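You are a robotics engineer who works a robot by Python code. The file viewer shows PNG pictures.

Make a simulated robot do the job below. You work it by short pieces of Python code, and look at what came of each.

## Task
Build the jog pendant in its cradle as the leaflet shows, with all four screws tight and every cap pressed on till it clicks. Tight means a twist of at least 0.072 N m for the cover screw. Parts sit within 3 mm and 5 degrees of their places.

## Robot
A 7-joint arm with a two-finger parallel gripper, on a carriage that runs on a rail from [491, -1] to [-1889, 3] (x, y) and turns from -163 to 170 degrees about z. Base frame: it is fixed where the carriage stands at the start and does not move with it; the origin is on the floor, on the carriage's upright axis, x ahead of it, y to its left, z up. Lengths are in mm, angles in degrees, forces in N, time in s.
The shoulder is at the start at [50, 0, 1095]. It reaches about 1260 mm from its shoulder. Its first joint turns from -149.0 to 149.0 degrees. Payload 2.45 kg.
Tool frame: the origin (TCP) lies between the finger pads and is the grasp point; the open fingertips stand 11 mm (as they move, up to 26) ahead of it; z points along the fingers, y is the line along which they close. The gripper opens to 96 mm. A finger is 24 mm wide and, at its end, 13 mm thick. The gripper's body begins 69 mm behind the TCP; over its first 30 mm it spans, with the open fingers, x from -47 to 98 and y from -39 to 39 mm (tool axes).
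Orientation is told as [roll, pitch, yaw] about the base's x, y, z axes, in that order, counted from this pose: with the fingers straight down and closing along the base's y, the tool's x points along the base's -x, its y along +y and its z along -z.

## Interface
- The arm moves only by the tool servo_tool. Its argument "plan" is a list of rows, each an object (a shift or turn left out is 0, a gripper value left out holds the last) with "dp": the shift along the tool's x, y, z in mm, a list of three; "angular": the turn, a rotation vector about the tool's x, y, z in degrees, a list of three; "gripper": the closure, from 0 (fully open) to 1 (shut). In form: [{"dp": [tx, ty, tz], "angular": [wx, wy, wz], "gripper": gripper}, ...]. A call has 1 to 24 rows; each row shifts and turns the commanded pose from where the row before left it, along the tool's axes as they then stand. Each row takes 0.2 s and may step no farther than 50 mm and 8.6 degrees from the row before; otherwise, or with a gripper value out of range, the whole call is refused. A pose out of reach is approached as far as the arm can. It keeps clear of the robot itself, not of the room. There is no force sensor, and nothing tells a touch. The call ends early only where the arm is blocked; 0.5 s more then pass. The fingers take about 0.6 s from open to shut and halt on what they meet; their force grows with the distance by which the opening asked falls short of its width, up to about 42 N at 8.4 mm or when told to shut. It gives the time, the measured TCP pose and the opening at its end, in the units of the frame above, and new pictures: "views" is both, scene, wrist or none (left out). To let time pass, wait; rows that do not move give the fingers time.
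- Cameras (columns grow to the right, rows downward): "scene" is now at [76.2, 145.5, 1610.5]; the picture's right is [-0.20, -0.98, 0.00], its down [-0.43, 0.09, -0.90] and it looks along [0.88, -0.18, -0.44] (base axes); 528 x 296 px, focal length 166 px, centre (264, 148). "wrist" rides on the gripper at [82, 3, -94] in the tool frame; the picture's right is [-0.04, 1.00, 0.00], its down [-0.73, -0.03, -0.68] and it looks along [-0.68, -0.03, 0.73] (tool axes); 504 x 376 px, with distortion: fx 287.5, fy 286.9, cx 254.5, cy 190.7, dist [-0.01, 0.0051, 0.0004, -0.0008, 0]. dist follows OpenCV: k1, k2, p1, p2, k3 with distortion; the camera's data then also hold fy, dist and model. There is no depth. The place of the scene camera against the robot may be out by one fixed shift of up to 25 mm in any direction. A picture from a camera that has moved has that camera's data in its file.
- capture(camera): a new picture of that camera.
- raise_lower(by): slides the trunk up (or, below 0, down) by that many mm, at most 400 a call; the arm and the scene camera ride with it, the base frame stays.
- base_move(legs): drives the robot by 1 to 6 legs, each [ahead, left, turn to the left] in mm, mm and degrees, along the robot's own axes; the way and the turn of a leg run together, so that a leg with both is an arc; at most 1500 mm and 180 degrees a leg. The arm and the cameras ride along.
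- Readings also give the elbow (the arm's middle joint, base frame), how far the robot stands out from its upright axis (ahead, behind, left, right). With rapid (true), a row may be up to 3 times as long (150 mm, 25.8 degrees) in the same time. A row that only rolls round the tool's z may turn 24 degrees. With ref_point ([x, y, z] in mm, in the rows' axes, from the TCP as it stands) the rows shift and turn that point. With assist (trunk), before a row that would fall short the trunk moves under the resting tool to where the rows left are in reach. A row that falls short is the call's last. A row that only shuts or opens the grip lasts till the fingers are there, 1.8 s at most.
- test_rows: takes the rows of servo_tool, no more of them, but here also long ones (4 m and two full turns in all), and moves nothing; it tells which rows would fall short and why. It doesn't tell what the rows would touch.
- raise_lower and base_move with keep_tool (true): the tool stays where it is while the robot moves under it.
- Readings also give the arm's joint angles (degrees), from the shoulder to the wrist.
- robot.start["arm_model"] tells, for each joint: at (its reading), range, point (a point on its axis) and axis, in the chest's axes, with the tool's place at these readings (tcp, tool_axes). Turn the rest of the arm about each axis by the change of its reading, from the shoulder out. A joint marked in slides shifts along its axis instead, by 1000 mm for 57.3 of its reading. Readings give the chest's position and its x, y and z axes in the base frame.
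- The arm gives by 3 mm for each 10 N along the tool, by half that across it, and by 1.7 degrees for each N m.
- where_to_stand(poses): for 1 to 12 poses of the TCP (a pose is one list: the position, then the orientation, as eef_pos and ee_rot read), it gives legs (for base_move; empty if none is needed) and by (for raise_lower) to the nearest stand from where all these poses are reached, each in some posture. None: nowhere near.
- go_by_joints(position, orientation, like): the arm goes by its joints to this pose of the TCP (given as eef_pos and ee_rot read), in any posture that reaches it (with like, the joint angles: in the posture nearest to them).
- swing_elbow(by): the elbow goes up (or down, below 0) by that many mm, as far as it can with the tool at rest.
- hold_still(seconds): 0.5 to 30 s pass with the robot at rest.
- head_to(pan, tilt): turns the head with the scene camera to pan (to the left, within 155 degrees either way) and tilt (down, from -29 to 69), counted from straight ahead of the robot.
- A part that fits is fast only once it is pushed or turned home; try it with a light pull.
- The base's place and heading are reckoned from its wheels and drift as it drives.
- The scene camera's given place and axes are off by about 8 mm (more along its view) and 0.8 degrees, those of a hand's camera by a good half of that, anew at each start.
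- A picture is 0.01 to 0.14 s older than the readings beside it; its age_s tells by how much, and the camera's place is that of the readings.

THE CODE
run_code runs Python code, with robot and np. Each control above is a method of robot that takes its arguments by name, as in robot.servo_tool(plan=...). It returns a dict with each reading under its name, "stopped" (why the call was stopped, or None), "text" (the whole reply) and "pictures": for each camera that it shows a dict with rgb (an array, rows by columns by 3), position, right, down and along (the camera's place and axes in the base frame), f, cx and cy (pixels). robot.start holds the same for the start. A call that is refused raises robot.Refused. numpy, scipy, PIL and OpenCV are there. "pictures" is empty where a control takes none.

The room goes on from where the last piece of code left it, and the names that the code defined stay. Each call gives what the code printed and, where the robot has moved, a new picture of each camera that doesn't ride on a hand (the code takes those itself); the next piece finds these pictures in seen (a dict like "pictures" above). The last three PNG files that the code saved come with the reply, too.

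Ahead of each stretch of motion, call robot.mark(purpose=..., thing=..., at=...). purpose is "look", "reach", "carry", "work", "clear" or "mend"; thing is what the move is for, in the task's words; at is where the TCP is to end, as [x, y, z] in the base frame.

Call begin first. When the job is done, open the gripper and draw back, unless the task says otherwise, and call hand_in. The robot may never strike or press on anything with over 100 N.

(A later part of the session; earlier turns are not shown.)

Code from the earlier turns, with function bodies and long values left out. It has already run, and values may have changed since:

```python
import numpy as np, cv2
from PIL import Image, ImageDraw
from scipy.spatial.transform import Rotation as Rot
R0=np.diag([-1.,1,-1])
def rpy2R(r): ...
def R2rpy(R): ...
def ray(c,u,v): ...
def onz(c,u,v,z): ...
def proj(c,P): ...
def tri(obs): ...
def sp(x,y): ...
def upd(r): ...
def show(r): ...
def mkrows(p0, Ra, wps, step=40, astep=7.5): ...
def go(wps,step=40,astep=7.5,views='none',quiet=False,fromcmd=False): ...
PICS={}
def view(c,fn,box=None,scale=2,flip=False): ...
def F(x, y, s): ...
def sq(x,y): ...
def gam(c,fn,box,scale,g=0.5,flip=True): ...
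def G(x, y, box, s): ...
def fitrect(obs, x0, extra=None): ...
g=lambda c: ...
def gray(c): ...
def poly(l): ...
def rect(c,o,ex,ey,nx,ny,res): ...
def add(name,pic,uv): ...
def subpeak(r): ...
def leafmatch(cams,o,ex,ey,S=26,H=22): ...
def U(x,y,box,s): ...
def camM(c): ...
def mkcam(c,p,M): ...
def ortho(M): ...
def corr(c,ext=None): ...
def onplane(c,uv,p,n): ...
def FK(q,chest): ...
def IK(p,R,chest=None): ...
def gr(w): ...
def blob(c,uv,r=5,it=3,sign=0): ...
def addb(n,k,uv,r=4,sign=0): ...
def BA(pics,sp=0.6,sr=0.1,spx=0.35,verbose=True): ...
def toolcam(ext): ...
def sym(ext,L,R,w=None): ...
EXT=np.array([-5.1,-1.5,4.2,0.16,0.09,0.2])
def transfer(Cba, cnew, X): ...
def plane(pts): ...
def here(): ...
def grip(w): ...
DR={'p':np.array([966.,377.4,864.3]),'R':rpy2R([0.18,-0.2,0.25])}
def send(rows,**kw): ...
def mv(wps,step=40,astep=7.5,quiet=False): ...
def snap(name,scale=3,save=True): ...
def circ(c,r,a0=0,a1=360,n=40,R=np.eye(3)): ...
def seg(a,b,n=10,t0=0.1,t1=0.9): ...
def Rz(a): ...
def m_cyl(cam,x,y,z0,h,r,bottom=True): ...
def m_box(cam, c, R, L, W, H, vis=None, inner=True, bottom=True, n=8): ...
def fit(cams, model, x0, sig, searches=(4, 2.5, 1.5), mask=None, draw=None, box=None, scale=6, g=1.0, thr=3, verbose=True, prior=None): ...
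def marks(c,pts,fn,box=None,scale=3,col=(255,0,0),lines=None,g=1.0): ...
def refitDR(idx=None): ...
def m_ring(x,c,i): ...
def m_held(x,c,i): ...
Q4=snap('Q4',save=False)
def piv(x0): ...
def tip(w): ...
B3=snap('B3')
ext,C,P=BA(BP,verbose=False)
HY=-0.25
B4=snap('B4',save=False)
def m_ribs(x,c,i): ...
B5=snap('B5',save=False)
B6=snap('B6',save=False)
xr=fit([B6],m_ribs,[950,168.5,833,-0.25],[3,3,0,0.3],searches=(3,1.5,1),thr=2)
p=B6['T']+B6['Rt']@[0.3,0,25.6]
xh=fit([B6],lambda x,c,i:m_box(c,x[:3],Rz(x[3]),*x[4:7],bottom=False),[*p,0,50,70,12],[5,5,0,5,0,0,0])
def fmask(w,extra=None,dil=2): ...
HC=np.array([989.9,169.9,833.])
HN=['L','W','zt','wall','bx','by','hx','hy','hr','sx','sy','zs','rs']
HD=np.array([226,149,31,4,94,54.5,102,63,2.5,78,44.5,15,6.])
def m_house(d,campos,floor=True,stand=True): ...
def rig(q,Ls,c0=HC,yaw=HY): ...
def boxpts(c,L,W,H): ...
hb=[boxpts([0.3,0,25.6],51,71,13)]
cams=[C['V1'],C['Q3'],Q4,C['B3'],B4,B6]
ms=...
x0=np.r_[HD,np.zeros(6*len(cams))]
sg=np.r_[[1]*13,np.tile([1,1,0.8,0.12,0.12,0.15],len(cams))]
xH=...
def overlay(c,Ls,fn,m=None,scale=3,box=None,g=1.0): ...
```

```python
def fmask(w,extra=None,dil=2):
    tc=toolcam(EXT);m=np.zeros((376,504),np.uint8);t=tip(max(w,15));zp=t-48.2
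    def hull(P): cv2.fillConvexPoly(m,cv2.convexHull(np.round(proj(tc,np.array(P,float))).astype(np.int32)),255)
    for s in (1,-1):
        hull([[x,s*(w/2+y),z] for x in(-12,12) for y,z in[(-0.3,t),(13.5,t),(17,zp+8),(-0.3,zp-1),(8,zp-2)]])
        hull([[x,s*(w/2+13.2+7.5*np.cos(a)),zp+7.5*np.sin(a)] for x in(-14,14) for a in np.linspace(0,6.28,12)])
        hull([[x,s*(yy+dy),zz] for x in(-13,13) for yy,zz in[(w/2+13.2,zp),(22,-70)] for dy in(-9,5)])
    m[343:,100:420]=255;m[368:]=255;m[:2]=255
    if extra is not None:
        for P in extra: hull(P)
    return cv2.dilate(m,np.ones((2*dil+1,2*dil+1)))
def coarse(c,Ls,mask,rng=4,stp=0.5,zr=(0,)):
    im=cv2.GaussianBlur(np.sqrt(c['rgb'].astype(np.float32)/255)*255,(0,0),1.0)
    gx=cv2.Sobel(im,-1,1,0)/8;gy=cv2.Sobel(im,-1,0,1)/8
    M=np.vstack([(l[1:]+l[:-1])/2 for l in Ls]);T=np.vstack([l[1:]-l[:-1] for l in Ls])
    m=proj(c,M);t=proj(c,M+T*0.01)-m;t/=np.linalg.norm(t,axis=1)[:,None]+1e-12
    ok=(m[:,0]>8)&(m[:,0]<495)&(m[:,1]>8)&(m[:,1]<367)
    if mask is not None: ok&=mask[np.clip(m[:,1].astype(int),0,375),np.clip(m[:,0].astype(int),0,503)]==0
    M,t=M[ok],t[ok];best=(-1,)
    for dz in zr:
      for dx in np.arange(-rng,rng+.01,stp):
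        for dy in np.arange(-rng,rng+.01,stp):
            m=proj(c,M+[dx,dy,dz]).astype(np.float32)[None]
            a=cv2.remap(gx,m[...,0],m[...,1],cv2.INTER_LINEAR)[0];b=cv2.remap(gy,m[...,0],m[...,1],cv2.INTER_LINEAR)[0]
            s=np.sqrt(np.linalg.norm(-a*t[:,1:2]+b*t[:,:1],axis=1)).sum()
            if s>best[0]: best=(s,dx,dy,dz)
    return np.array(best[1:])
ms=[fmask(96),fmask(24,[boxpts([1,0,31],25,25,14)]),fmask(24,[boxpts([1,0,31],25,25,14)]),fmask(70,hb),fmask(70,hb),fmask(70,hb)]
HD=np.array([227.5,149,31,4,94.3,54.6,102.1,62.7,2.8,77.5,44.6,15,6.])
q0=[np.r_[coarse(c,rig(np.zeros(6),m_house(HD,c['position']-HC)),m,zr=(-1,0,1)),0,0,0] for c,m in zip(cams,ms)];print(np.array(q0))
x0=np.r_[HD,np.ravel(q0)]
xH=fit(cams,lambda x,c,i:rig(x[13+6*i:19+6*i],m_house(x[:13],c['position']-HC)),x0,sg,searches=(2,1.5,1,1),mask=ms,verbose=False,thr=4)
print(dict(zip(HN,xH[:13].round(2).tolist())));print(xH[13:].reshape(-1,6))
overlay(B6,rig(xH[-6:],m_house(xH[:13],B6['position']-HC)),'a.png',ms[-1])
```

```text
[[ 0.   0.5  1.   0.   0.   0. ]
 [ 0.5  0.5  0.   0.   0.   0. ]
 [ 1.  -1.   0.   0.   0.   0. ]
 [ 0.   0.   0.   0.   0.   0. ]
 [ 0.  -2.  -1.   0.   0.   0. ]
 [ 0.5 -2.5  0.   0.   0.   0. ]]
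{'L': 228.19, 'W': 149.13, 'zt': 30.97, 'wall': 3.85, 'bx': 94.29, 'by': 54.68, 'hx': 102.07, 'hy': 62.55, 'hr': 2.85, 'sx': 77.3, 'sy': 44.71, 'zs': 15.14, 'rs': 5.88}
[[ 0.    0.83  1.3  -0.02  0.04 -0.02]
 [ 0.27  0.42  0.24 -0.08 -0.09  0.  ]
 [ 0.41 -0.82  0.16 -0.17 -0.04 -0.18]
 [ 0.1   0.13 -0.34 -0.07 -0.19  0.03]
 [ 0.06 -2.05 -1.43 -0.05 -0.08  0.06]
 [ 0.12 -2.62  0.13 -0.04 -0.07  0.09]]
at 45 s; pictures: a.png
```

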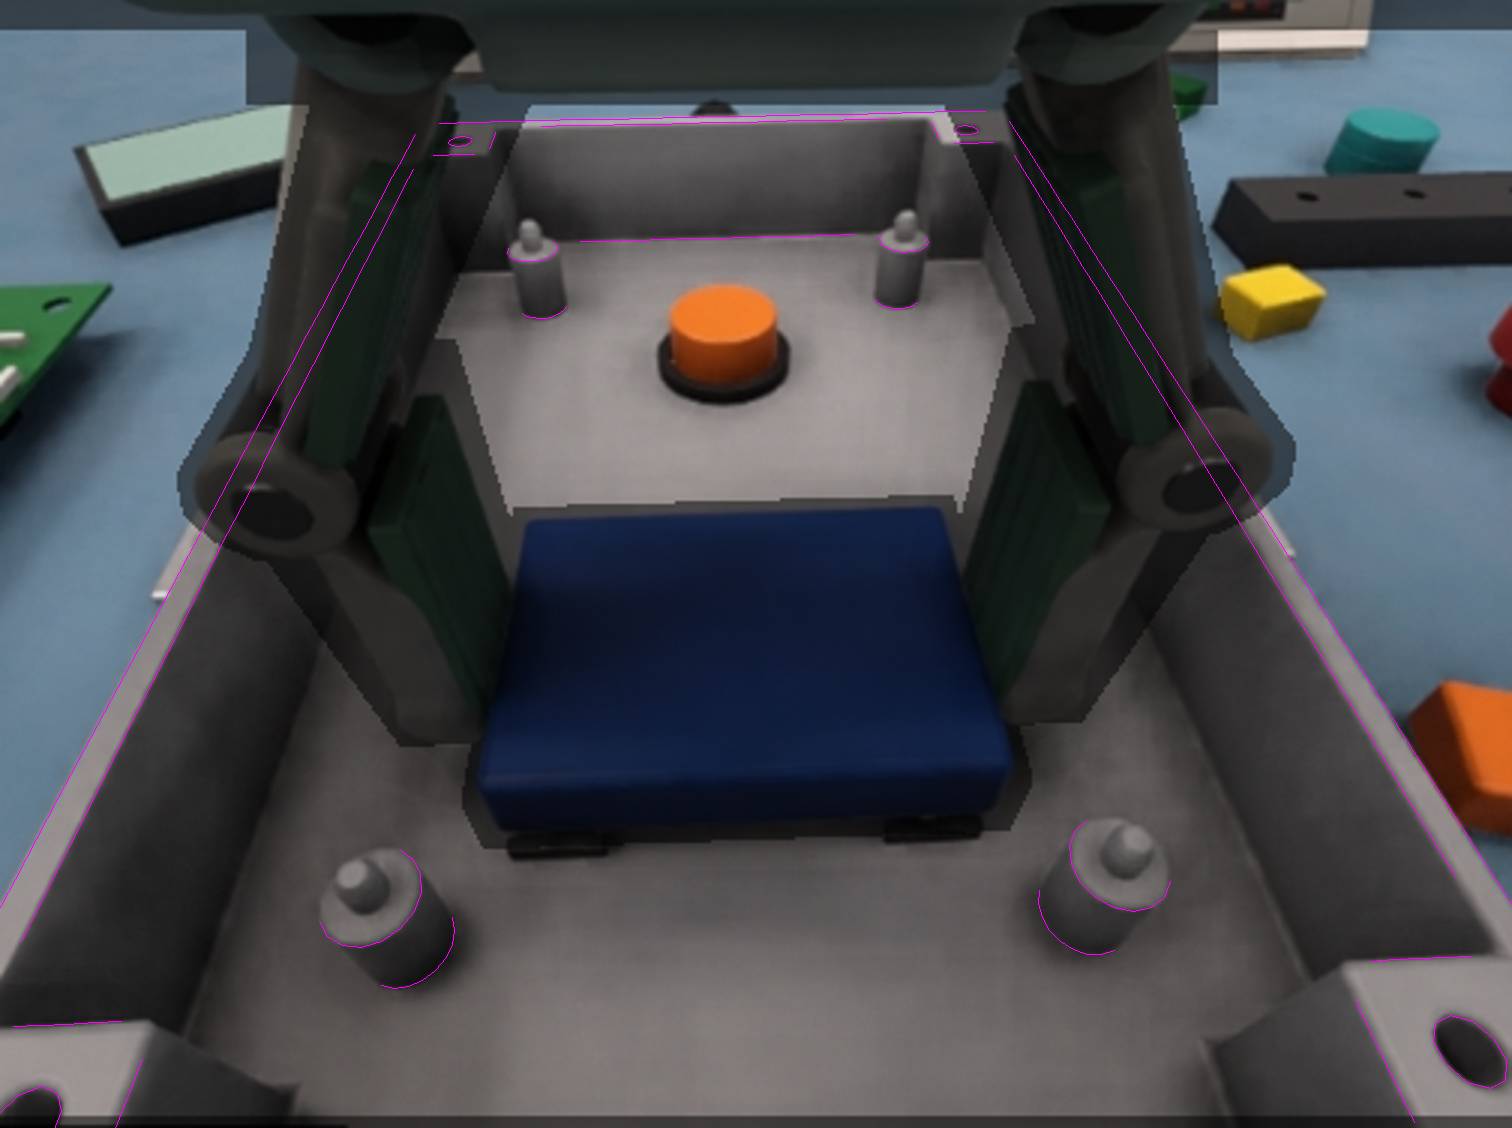

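```python
HD=xH[:13].copy()
def recam(c,q,c0=HC):
    Q=Rot.from_rotvec(q[3:6],degrees=True).as_matrix();f=lambda p:Q.T@(p-c0-q[:3])+c0
    d=mkcam(c,f(c['position']),Q.T@camM(c))
    if 'T' in c: d['T']=f(c['T']);d['Rt']=Q.T@c['Rt']
    return d
def loc(c,mask,model=None,rng=4,draw=None,verbose=True,sg=(2,2,2,0.12,0.12,0.15),zr=(-1,0,1)):
    model=model or (lambda c:m_house(HD,c['position']-HC))
    q=np.r_[coarse(c,rig(np.zeros(6),model(c)),mask,rng,zr=zr),0,0,0]
    q=fit([c],lambda x,c,i:rig(x,model(c)),q,sg,searches=(2,1.5,1,1),mask=mask,thr=4,verbose=verbose)
    d=recam(c,q)
    if draw: overlay(d,rig(np.zeros(6),model(d)),draw,mask)
    if verbose and 'T' in d: print('  T*',d['T'],R2rpy(d['Rt']),'T*-cmd',d['T']-c['cp'])
    return d
w1h=loc(C['w1'],fmask(96));B3h=loc(B3,ms[3]);B4h=loc(B4,ms[3]);B5h=loc(B5,ms[3]);B6h=loc(B6,ms[3])
def m_ribs2(x,c,i):
    xc,ax,ay,th,h,y0,y1,xl=x;L=[];R=Rz(HY)
    def bar(cx,cy,l,w): return m_box(c,HC+R@[cx,cy,0],R,l,w,h,inner=False,n=4)
    for s in(1,-1):
        L+=bar(xc+(ax if i==0 else -ax),s*(y0+y1)/2,th,y1-y0)
        if i<2: L+=bar(xc,s*ay,2*xl,th)
    return L
xq=fit([w1h,B3h,B4h],m_ribs2,[-39.7,26.3,36.5,2,3,19,33,14],[1,1,1,.3,.5,1,1,2],searches=(2,1,1),mask=[None,ms[3],fmask(70)],draw='b.png',thr=2)
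def m_bat(x,c,i):
    R=c['Rt']@Rot.from_rotvec(x[3:6],degrees=True).as_matrix()@R0
    return m_box(c,c['T']+c['Rt']@x[:3],R,*x[6:9],inner=False)
xb=fit([B3h,B4h,B5h,B6h],m_bat,[0.3,0,25.6,0,0,0,50,70,12],[2,2,2,.3,.3,1,1,0,0.5],draw='a.png')
for c in (B4h,B5h,B6h):
    print(Rz(-HY)@(c['T']+c['Rt']@xb[:3]-HC)-[xq[0],0,0],R2rpy(c['Rt']@Rot.from_rotvec(xb[3:6],degrees=True).as_matrix())-[0,0,HY])
```

```text
fit [-0.65 -0.63  1.34  0.06 -0.04  0.18] sd [0.32 0.33 0.55 0.1  0.11 0.07] n 146 med|e| 0.16
fit [ 0.9  -0.91 -1.41 -0.   -0.07  0.14] sd [0.03 0.03 0.04 0.05 0.02 0.02] n 191 med|e| 0.17
  T* [951.12 169.72 885.85] [ 0.21 -0.08  0.19] T*-cmd [ 0.62  0.72 -0.15]
fit [ 0.06 -2.05 -1.44 -0.05 -0.08  0.06] sd [0.03 0.03 0.03 0.05 0.02 0.02] n 164 med|e| 0.22
  T* [949.67 170.56 864.05] [ 0.16 -0.17 -0.31] T*-cmd [ 0.87  1.36 -0.45]
fit [-0.45 -1.69  0.05  0.03 -0.13  0.16] sd [0.03 0.03 0.03 0.05 0.02 0.02] n 158 med|e| 0.2
  T* [949.86 170.53 861.92] [ 0.3  -0.22 -0.31] T*-cmd [1.36 1.93 2.22]
fit [ 0.12 -2.62  0.13 -0.04 -0.07  0.09] sd [0.03 0.03 0.03 0.05 0.02 0.02] n 161 med|e| 0.22
  T* [949.7  169.38 861.77] [ 0.35 -0.06 -0.35] T*-cmd [1.3  1.88 2.07]
fit [-39.66  26.33  36.62   2.17   2.8   19.42  32.98  14.36] sd [0.06 0.05 0.18 0.11 0.24 0.05 0.08 0.08] n 122 med|e| 0.14
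fit [-0.99  0.02 26.34  0.05  0.4  -0.03 50.   70.   11.94] sd [0.13 0.03 0.48 0.19 0.25 0.13 0.26 0.   0.47] n 128 med|e| 0.14
[0.5  0.58 4.71] [ 0.11  0.23 -0.03]
[0.71 0.62 2.58] [ 0.25  0.18 -0.02]
[ 0.48 -0.52  2.43] [ 0.3   0.34 -0.07]
at 45 s; pictures: b.png, a.png
```

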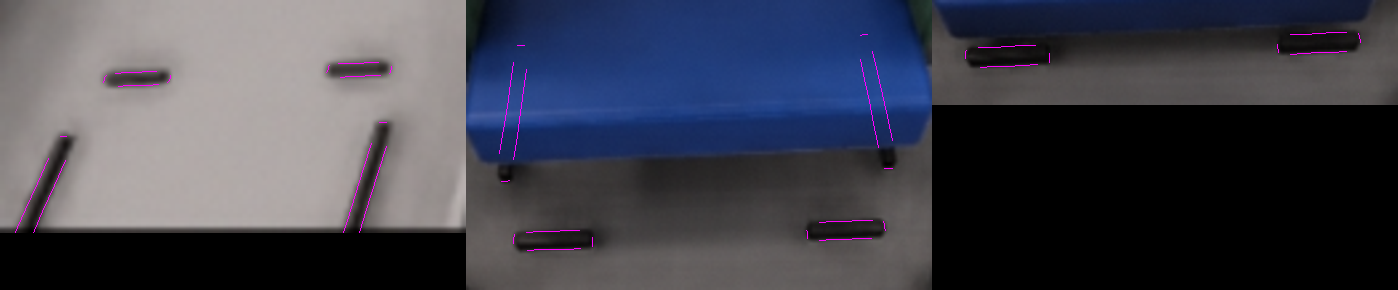

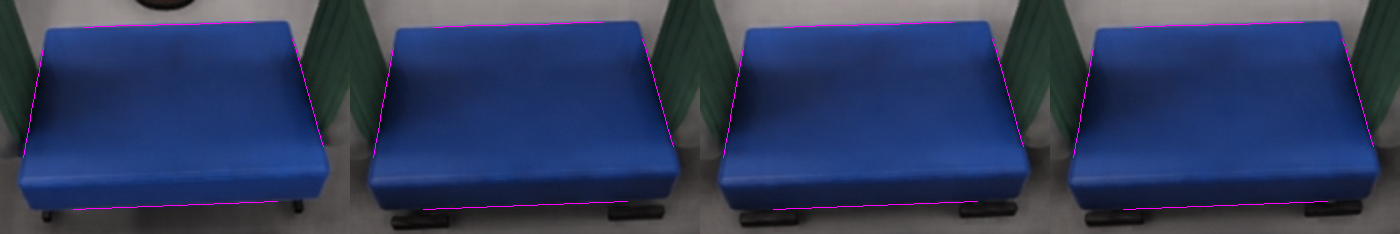

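```python
def batrel(name):
    c=loc(snap(name,save=False),ms[3],verbose=False)
    e=Rz(-HY)@(c['T']+c['Rt']@xb[:3]-HC)-[xq[0],0,0];print(name,e,R2rpy(c['Rt']@Rot.from_rotvec(xb[3:6],degrees=True).as_matrix())-[0,0,HY],'T*-cmd',c['T']-c['cp']);return e
p=DR['p'].copy()
mv([(p+[0,0,2.6],None),(p+[-0.5,0.45,2.6],None)],quiet=True)
e=batrel('B7')
```

```text
B7 [ 0.48 -0.53  2.38] [ 0.32  0.39 -0.05] T*-cmd [ 1.82  1.41 -0.58]
at 46 s; pictures: scene
```

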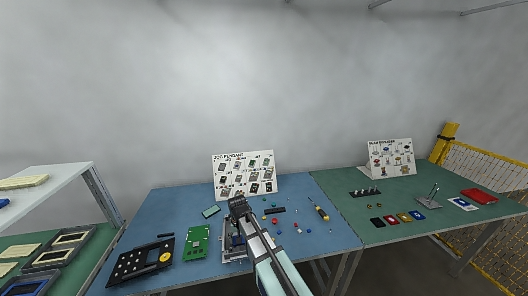

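```python
p=DR['p'].copy()
mv([(p+[-0.6,0.5,0.6],None)],quiet=True)
e=batrel('B8')
```

```text
B8 [-0.4  -0.49  2.52] [ 0.19  0.25 -0.1 ] T*-cmd [ 1.48  1.01 -1.04]
at 46 s; pictures: scene
```

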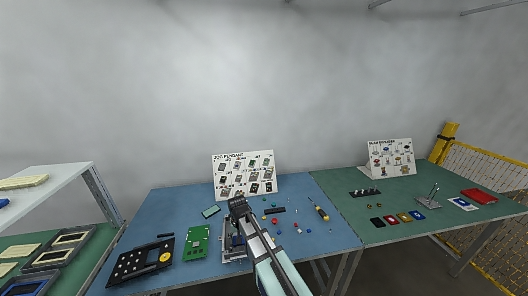

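```python
p=DR['p'].copy()
mv([(p+[0.3,0.55,0],None),(p+[0.3,0.55,-3.0],None,None,1.5)],quiet=True)
e=batrel('B9')
```

```text
B9 [-0.48  0.2   2.47] [ 0.24  0.33 -0.05] T*-cmd [1.13 1.12 1.91]
at 47 s; pictures: scene
```

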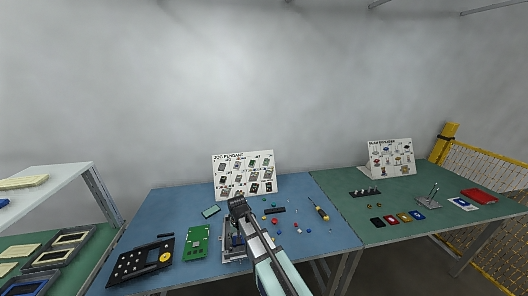

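```python
p=DR['p'].copy()
mv([(p+[0.5,0,0.5],None),(p+[1.0,0,0.5],None)],quiet=True)
e=batrel('B10')
```

```text
B10 [-0.55  0.19  2.39] [ 0.32  0.42 -0.09] T*-cmd [0.11 1.08 1.33]
at 48 s; pictures: scene
```

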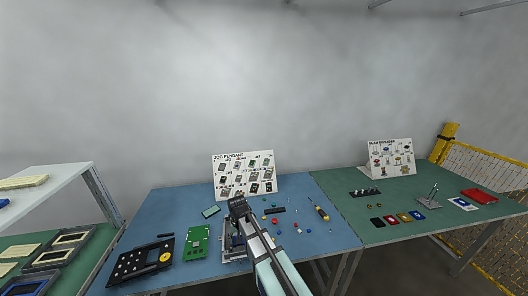

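```python
p=DR['p'].copy()
mv([(p+[0.7,0,0.0],None)],quiet=True)
e=batrel('B11')
```

```text
B11 [-0.56  0.19  2.39] [ 0.31  0.42 -0.09] T*-cmd [-0.6   1.09  1.33]
at 48 s; pictures: scene
```

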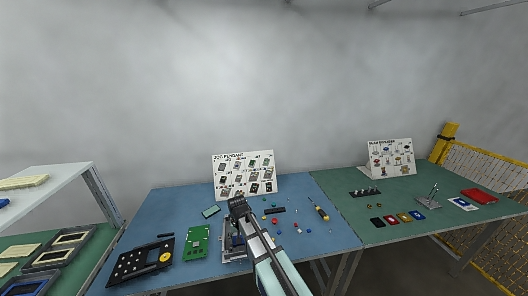

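```python
ims=[marks(PICS[k],[],'/tmp/t.png',(160,75,350,125),8,g=0.5) for k in ('B5','B8','B11')]
im=Image.new('RGB',(1520,1200));[im.paste(t,(0,400*i)) for i,t in enumerate(ims)];im.save('a.png')
```

```text
at 48 s; pictures: a.png
```

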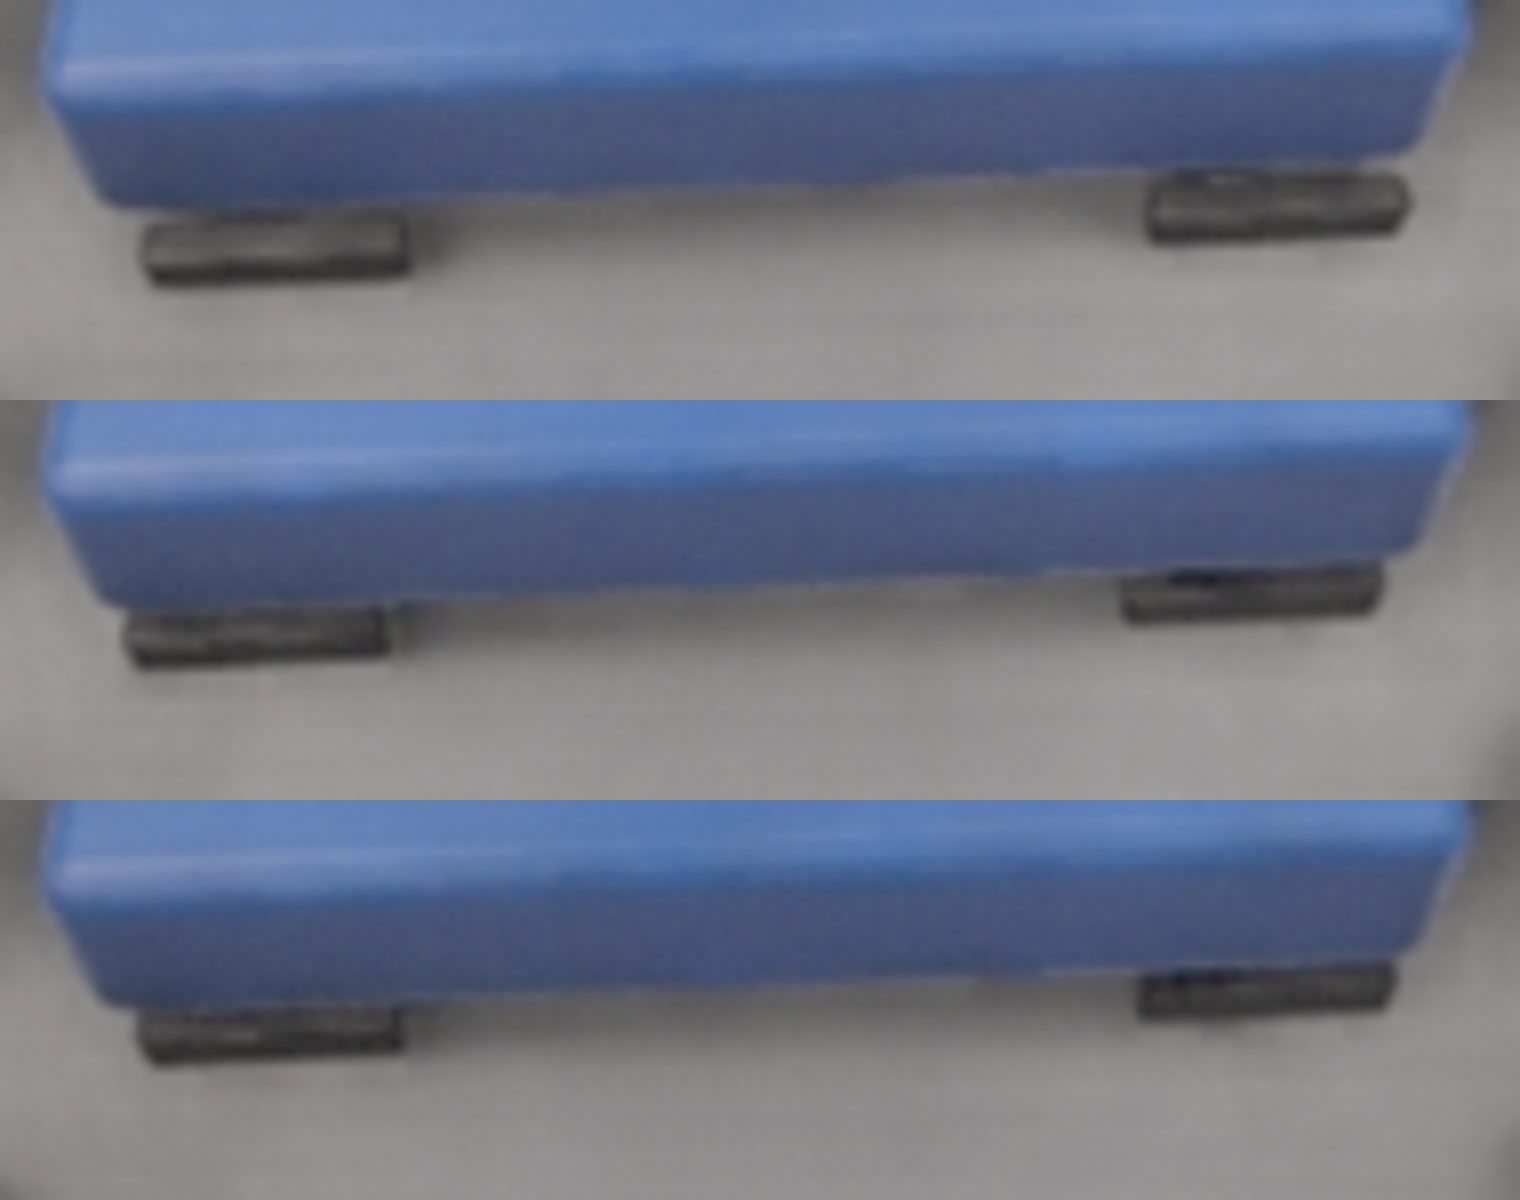

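```python
p=DR['p'].copy()
mv([(p+[0.3,0,0.8],None)],quiet=True)
e=batrel('B12')
```

```text
B12 [-0.47  0.23  2.32] [0.3  0.57 0.02] T*-cmd [-0.74  1.13  0.47]
at 48 s; pictures: scene
```

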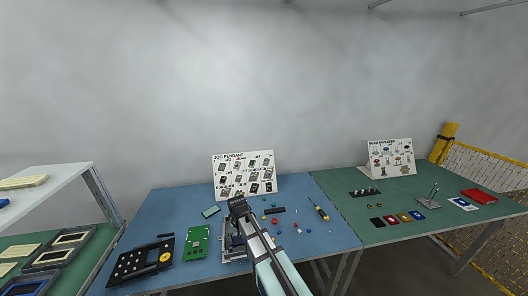

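```python
p=DR['p'].copy()
mv([(p+[0.5,0,0.0],None)],quiet=True)
e=batrel('B13')
```

```text
B13 [ 1.86 -0.3   1.64] [ 0.15  0.32 -0.06] T*-cmd [ 0.97  0.66 -0.22]
at 49 s; pictures: scene
```

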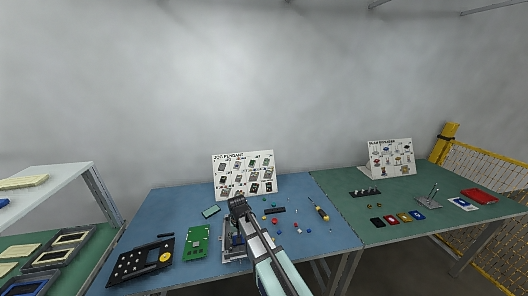

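```python
p=DR['p'].copy()
mv([(p+[-0.3,0,-2.4],None,None,1.2)],quiet=True)
e=batrel('B14')
ims=[marks(PICS[k],[],'/tmp/t.png',(160,75,350,125),8,g=0.5) for k in ('B12','B13','B14')]
im=Image.new('RGB',(1520,1200));[im.paste(t,(0,400*i)) for i,t in enumerate(ims)];im.save('a.png')
```

```text
B14 [ 1.23  0.22 -0.78] [0.09 0.21 0.05] T*-cmd [ 0.6   1.21 -0.24]
at 50 s; pictures: scene, a.png
```

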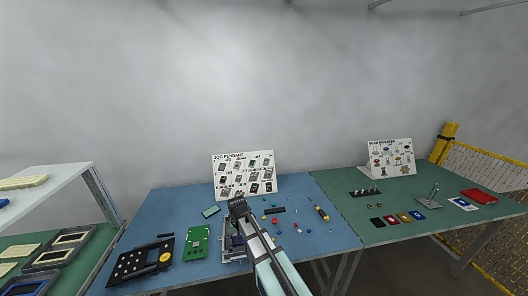

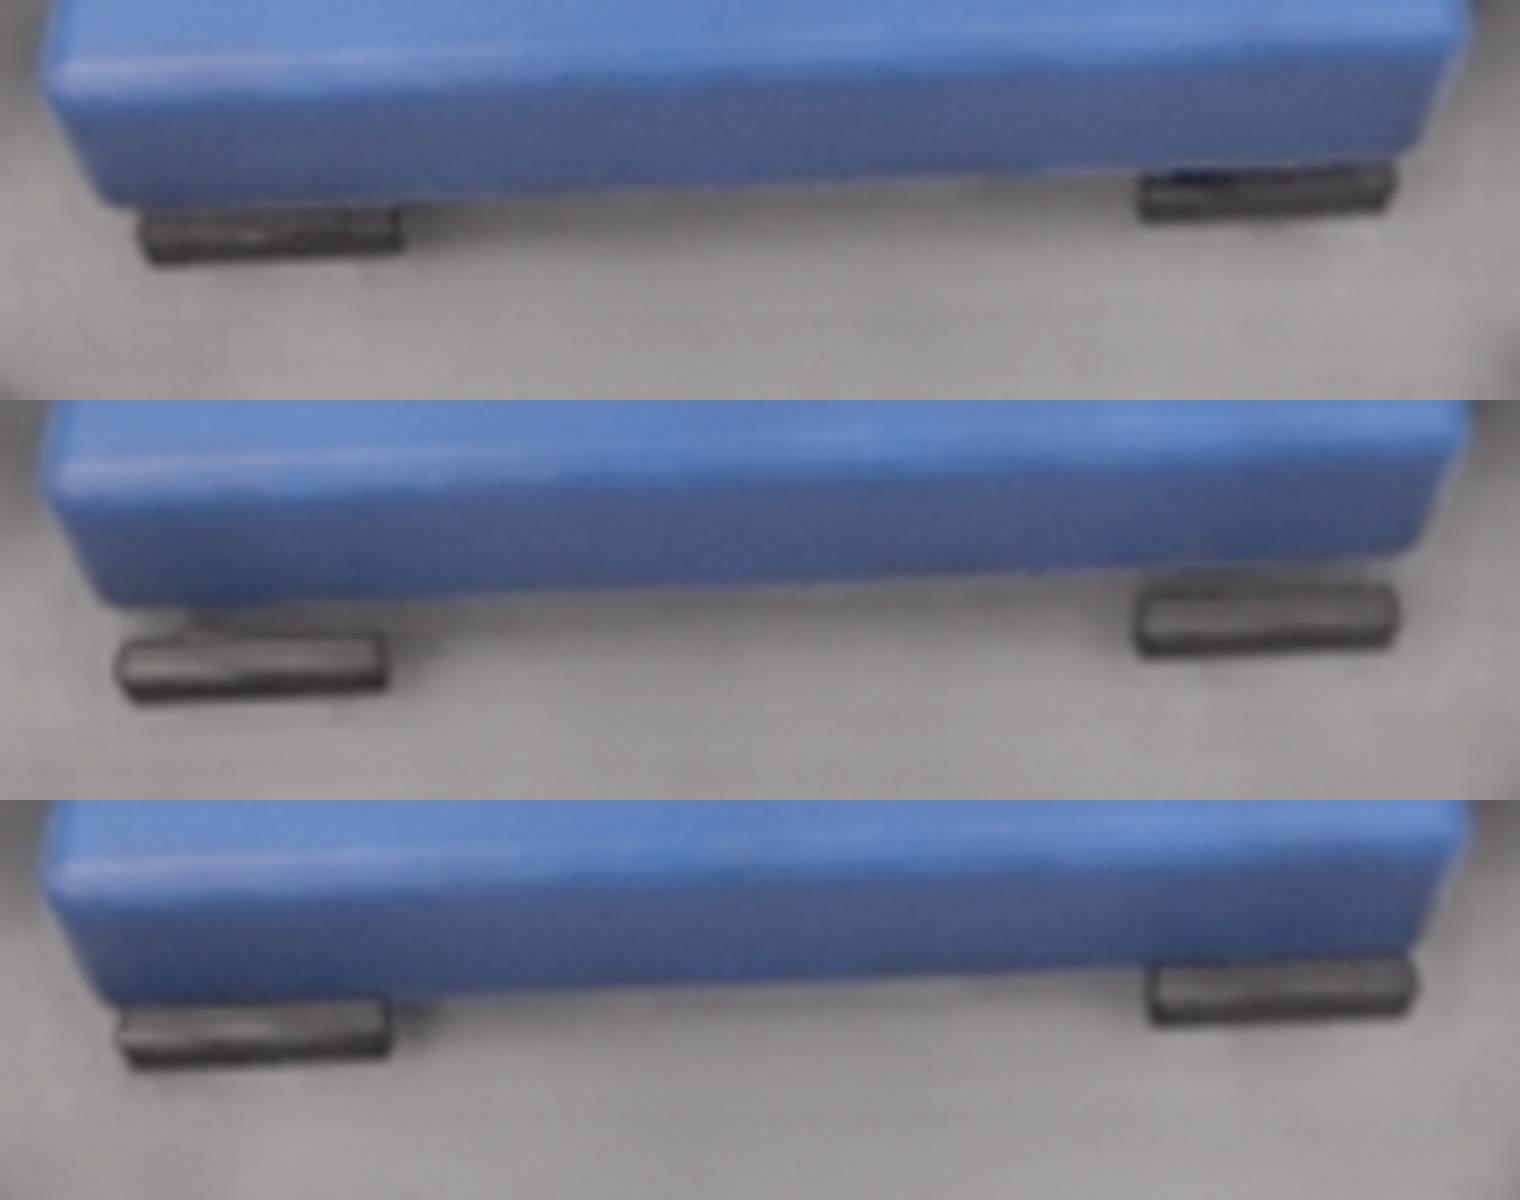

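```python
DR['p']=DR['p']+[0.75,1.05,-0.25]
robot.mark(purpose='clear',thing='blue battery',at=[951,170,905])
grip(82)
B15=loc(snap('B15',scale=2),fmask(82,hb),verbose=False)
x_=fit([B15],lambda x,c,i:m_box(c,x[:3],Rz(x[3]),*x[4:7],inner=False,bottom=False),[950.5,170,833,0,50,70,12],[3,3,0,3,2,2,0])
robot.mark(purpose='reach',thing='board',at=[966,378,864])
p=DR['p']
mv([(p+[0,0,25],None,None,25),([952,185,918],R0),([964,360,915],R0,gr(48)),([966.5,378,895],R0)])
P7=snap('P7')
```

```text
opening 81.9 
fit [950.09 170.28 833.    -0.16  49.91  69.34  12.  ] sd [0.95 0.06 0.   0.27 1.9  0.12 0.  ] n 24 med|e| 0.17
t 52.3 T [967.44 376.34 894.89] [ 0.08 -0.2   0.21] open 47.8 | T-cmd [ 0.94 -1.66 -0.11] [ 0.08 -0.2   0.21] eef-cmd [ 0.4 -1.  -0.8] j [-33.0, 91.3, 6.5, 6.9, -0.1, -91.1, 32.8]
at 52 s; pictures: scene, B15.png, P7.png
```

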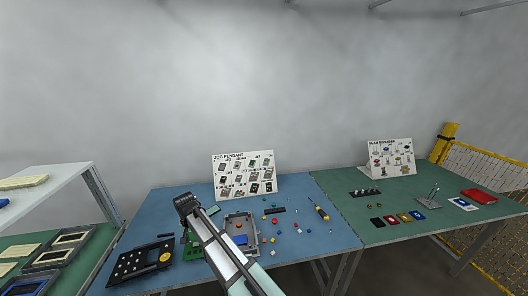

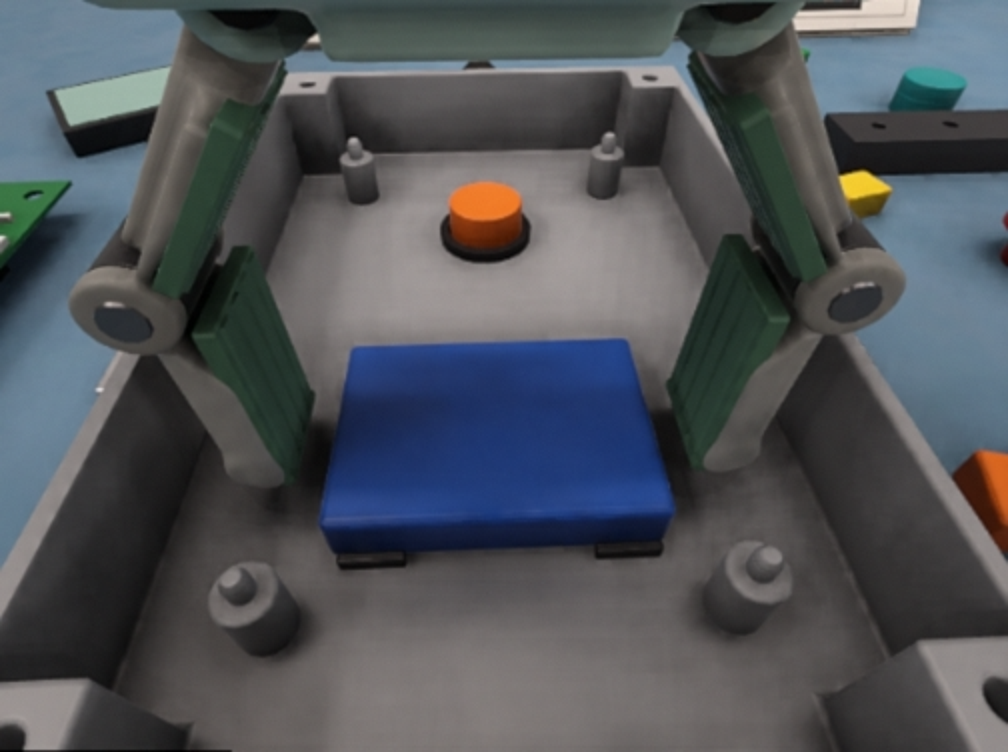

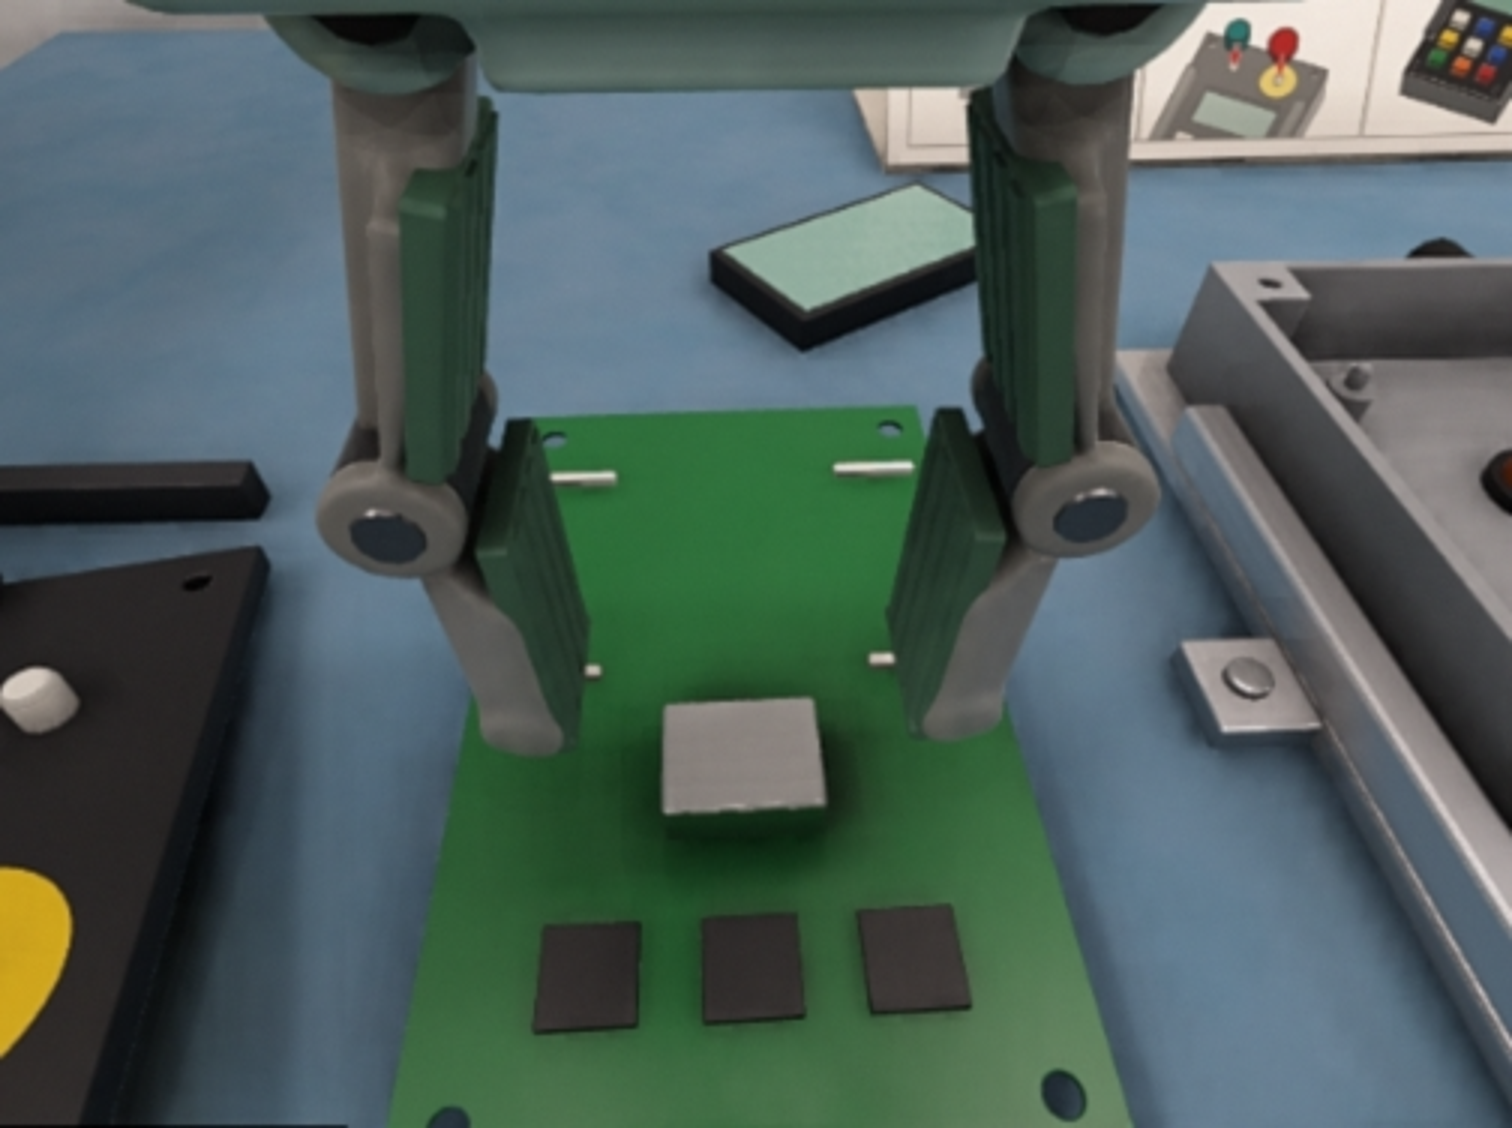

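```python
mv([([966.5,378.3,864.3],R0,None,12)])
grip(0)
P8=snap('P8',save=False)
robot.mark(purpose='carry',thing='board',at=[965,170,879])
mv([([966.5,378,885],R0,None,20),([966,350,915],R0),([965.5,190,915],R0),([965,170,908],rpy2R([0,0,HY])),([965,170,897],None,None,6)])
P9=snap('P9')
```

```text
t 53.3 T [965.94 375.66 864.58] [ 0.09 -0.2   0.29] open 47.8 | T-cmd [-0.56 -2.64  0.28] [ 0.09 -0.2   0.29] eef-cmd [-0.4 -1.9 -0.8] j [-33.0, 88.8, 6.5, 6.9, 0.0, -88.6, 32.7]
opening 28.4 
t 57.0 T [965.69 169.23 894.99] [ 0.15 -0.14 -0.35] open 28.4 | T-cmd [ 0.69 -0.77 -2.01] [ 0.15 -0.14 -0.1 ] eef-cmd [ 0.6 -0.7 -0.9] j [-16.2, 91.7, 4.0, 4.4, 0.1, -91.5, 16.4]
at 57 s; pictures: scene, P9.png
```

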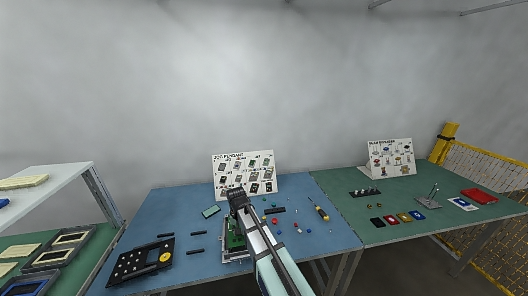

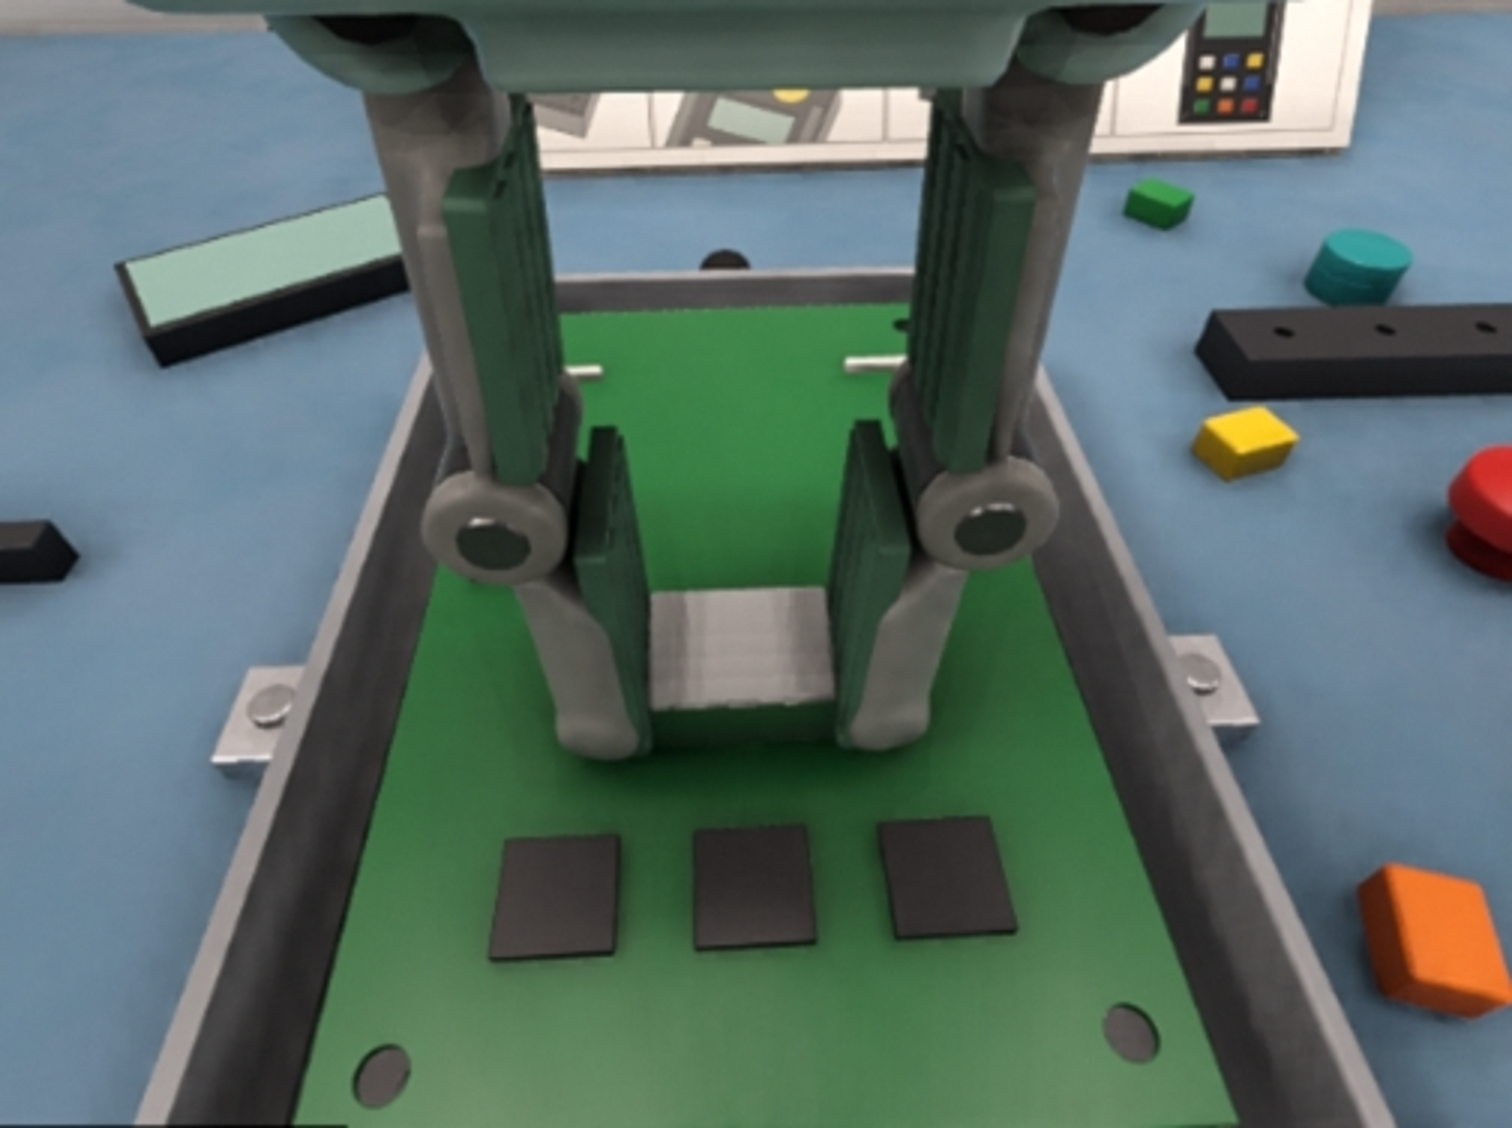

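```python
def m_pcb(x,c,i,far=True):
    R=c['Rt']@Rot.from_rotvec(x[3:6],degrees=True).as_matrix()@R0;o=c['T']+c['Rt']@x[:3];L,W,hr=x[6:9]
    Ls=[seg([-L/2,s*W/2,0],[L/2,s*W/2,0],24,0.03,0.97) for s in(1,-1)]+[seg([L/2,-W/2,0],[L/2,W/2,0],16)]
    Ls+=[circ([s*HD[9],t*HD[10],0],hr,n=16) for s in((1,-1) if far else (-1,)) for t in(1,-1)]
    return [l@R.T+o for l in Ls]
P6=corr(PICS['P6'])
xp6=fit([P6],m_pcb,[-25,0,29.6,0,0,0,174,107,3.6],[3,3,3,1,1,1,5,5,1],searches=(5,3,2,1),mask=fmask(44,dil=0),draw='b.png',box=(0,0,504,376),scale=2.5)
xp=fit([P9],lambda x,c,i:m_pcb(x,c,i,False),xp6,[3,3,3,.4,.4,1,0,0,0],searches=(3,2,1),mask=fmask(28))
pcbm=[[[xp[0]+a*89,b*55,xp[2]] for a in(1,-1) for b in(1,-1)]]
mP=fmask(28,pcbm)
def rim(c):
    L,W,zt,wall,bx,by,hx,hy,hr,sx,sy,zs,rs=HD;o=[]
    for s in(1,-1):
        o+=[seg([-L/2,s*W/2,zt],[L/2,s*W/2,zt],24,0.03,0.97),seg([s*L/2,-W/2,zt],[s*L/2,W/2,zt],16,0.03,0.97)]
        o+=[seg([-bx,s*(W/2-wall),zt],[bx,s*(W/2-wall),zt],20,0.04,0.96),seg([s*(L/2-wall),-by,zt],[s*(L/2-wall),by,zt],12)]
        for t in(1,-1):
            o+=[seg([s*bx,t*by,zt],[s*bx,t*(W/2-wall),zt],4,0.2,0.8),seg([s*bx,t*by,zt],[s*(L/2-wall),t*by,zt],4,0.2,0.8),circ([s*hx,t*hy,zt],hr,n=10)]
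    return o
# the cradle's tabs, as further landmarks
def m_tabs(t):
    xc,hw,yo,z,yb,rb,zb=t;o=[]
    for s in(1,-1):
        o+=[seg([xc-hw,s*yo,z],[xc+hw,s*yo,z],6),seg([xc-hw,s*(yo-12),z],[xc-hw,s*yo,z],5),seg([xc+hw,s*(yo-12),z],[xc+hw,s*yo,z],5)]
    return o
P7h=loc(P7,fmask(48),model=rim,verbose=False);P4h=loc(corr(PICS['P4']),fmask(28),model=rim,verbose=False)
for a in [(215,762),(245,667)]: print(Rz(-HY)@(onz(P9,*F(*a,3),829)-HC))
TB=fit([B3h,w1h],lambda x,c,i:rig(np.zeros(6),m_tabs(x)),[0,11,110,-4.5,0,0,0],[2,2,3,2,0,0,0],searches=(4,2,1),mask=[ms[3],None],draw='c.png',box=(0,0,504,376),scale=1.5)
```

```text
fit [-24.34   0.4   28.62   0.29   0.87  -0.49 178.85 107.23   3.31] sd [0.04 0.05 0.09 0.13 0.06 0.04 0.59 0.12 0.03] n 92 med|e| 0.12
fit [-24.51   0.32  28.02   0.33   0.47  -0.42 178.85 107.23   3.31] sd [0.04 0.07 0.06 0.17 0.04 0.05 0.   0.   0.  ] n 68 med|e| 0.14
[-11.88 104.19  -4.  ]
[ 11.34 106.27  -4.  ]
fit [ -0.07  11.72 108.28  -4.99   0.     0.     0.  ] sd [0.15 0.09 0.14 0.19 0.   0.   0.  ] n 42 med|e| 0.18
at 57 s; pictures: b.png, c.png
```

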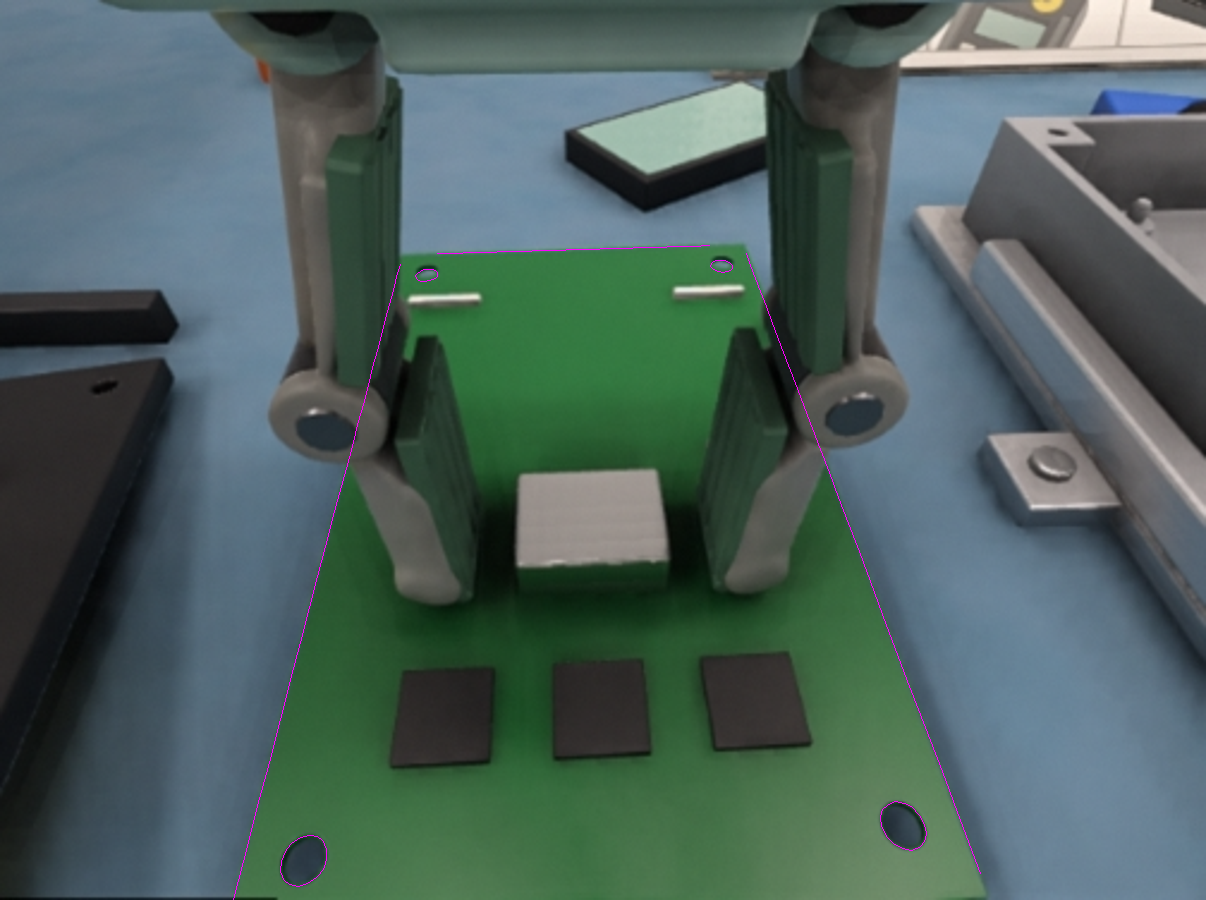

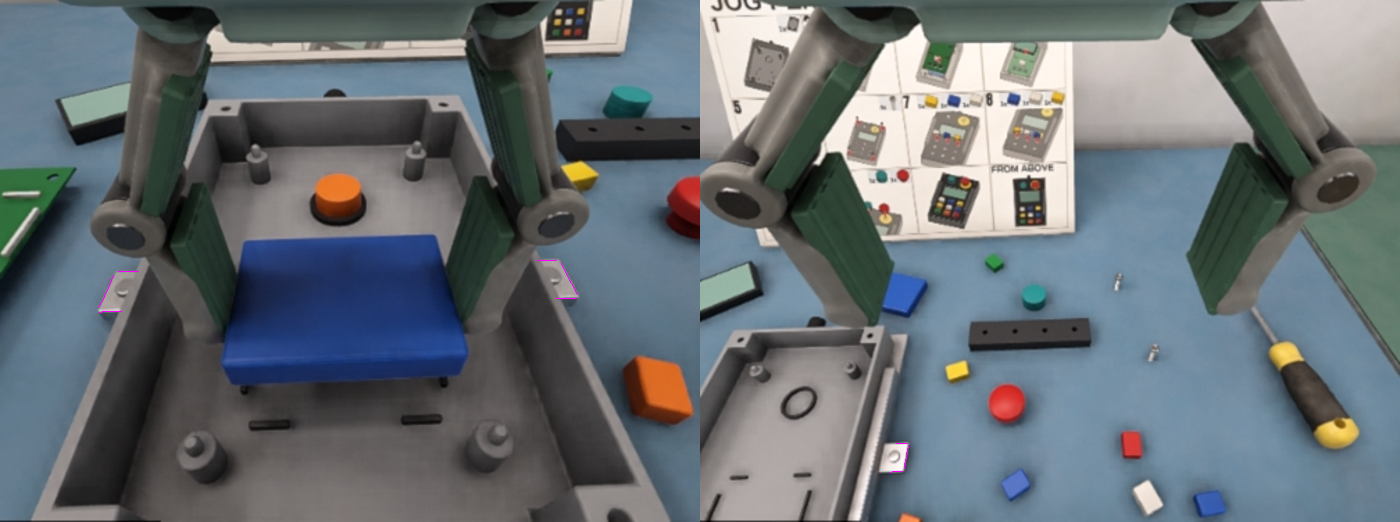

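```python
rimtab=lambda c:rim(c)+m_tabs(TB)
def pcbrel(c,draw=None):
    xp_=fit([c],lambda x,c,i:m_pcb(x,c,i,False),xp,[3,3,3,.4,.4,1,0,0,0],searches=(3,2,1),mask=fmask(28),verbose=False)
    h=loc(c,mP,model=rimtab,verbose=False,draw=draw)
    R=h['Rt']@Rot.from_rotvec(xp_[3:6],degrees=True).as_matrix();o=h['T']+h['Rt']@xp_[:3]
    for s in(-1,1):
        for t in(1,-1): print('hole',s,t,Rz(-HY)@(o+R@R0@[s*HD[9],t*HD[10],0]-HC)-[s*HD[9],t*HD[10],HD[11]+1.6])
    print('rpy',R2rpy(R)-[0,0,HY],'T*-cmd',h['T']-c['cp'],'inhand',xp_[:6])
    return h
h=pcbrel(P9,'a.png')
```

```text
hole -1 1 [-1.01 -0.03 19.04]
hole -1 -1 [-0.07 -0.03 19.06]
hole 1 1 [-1.02  1.59 18.12]
hole 1 -1 [-0.08  1.6  18.14]
rpy [-0.01  0.34  0.6 ] T*-cmd [-0.21  0.23 -0.7 ] inhand [-24.51   0.33  28.02   0.33   0.46  -0.42]
at 57 s; pictures: a.png
```

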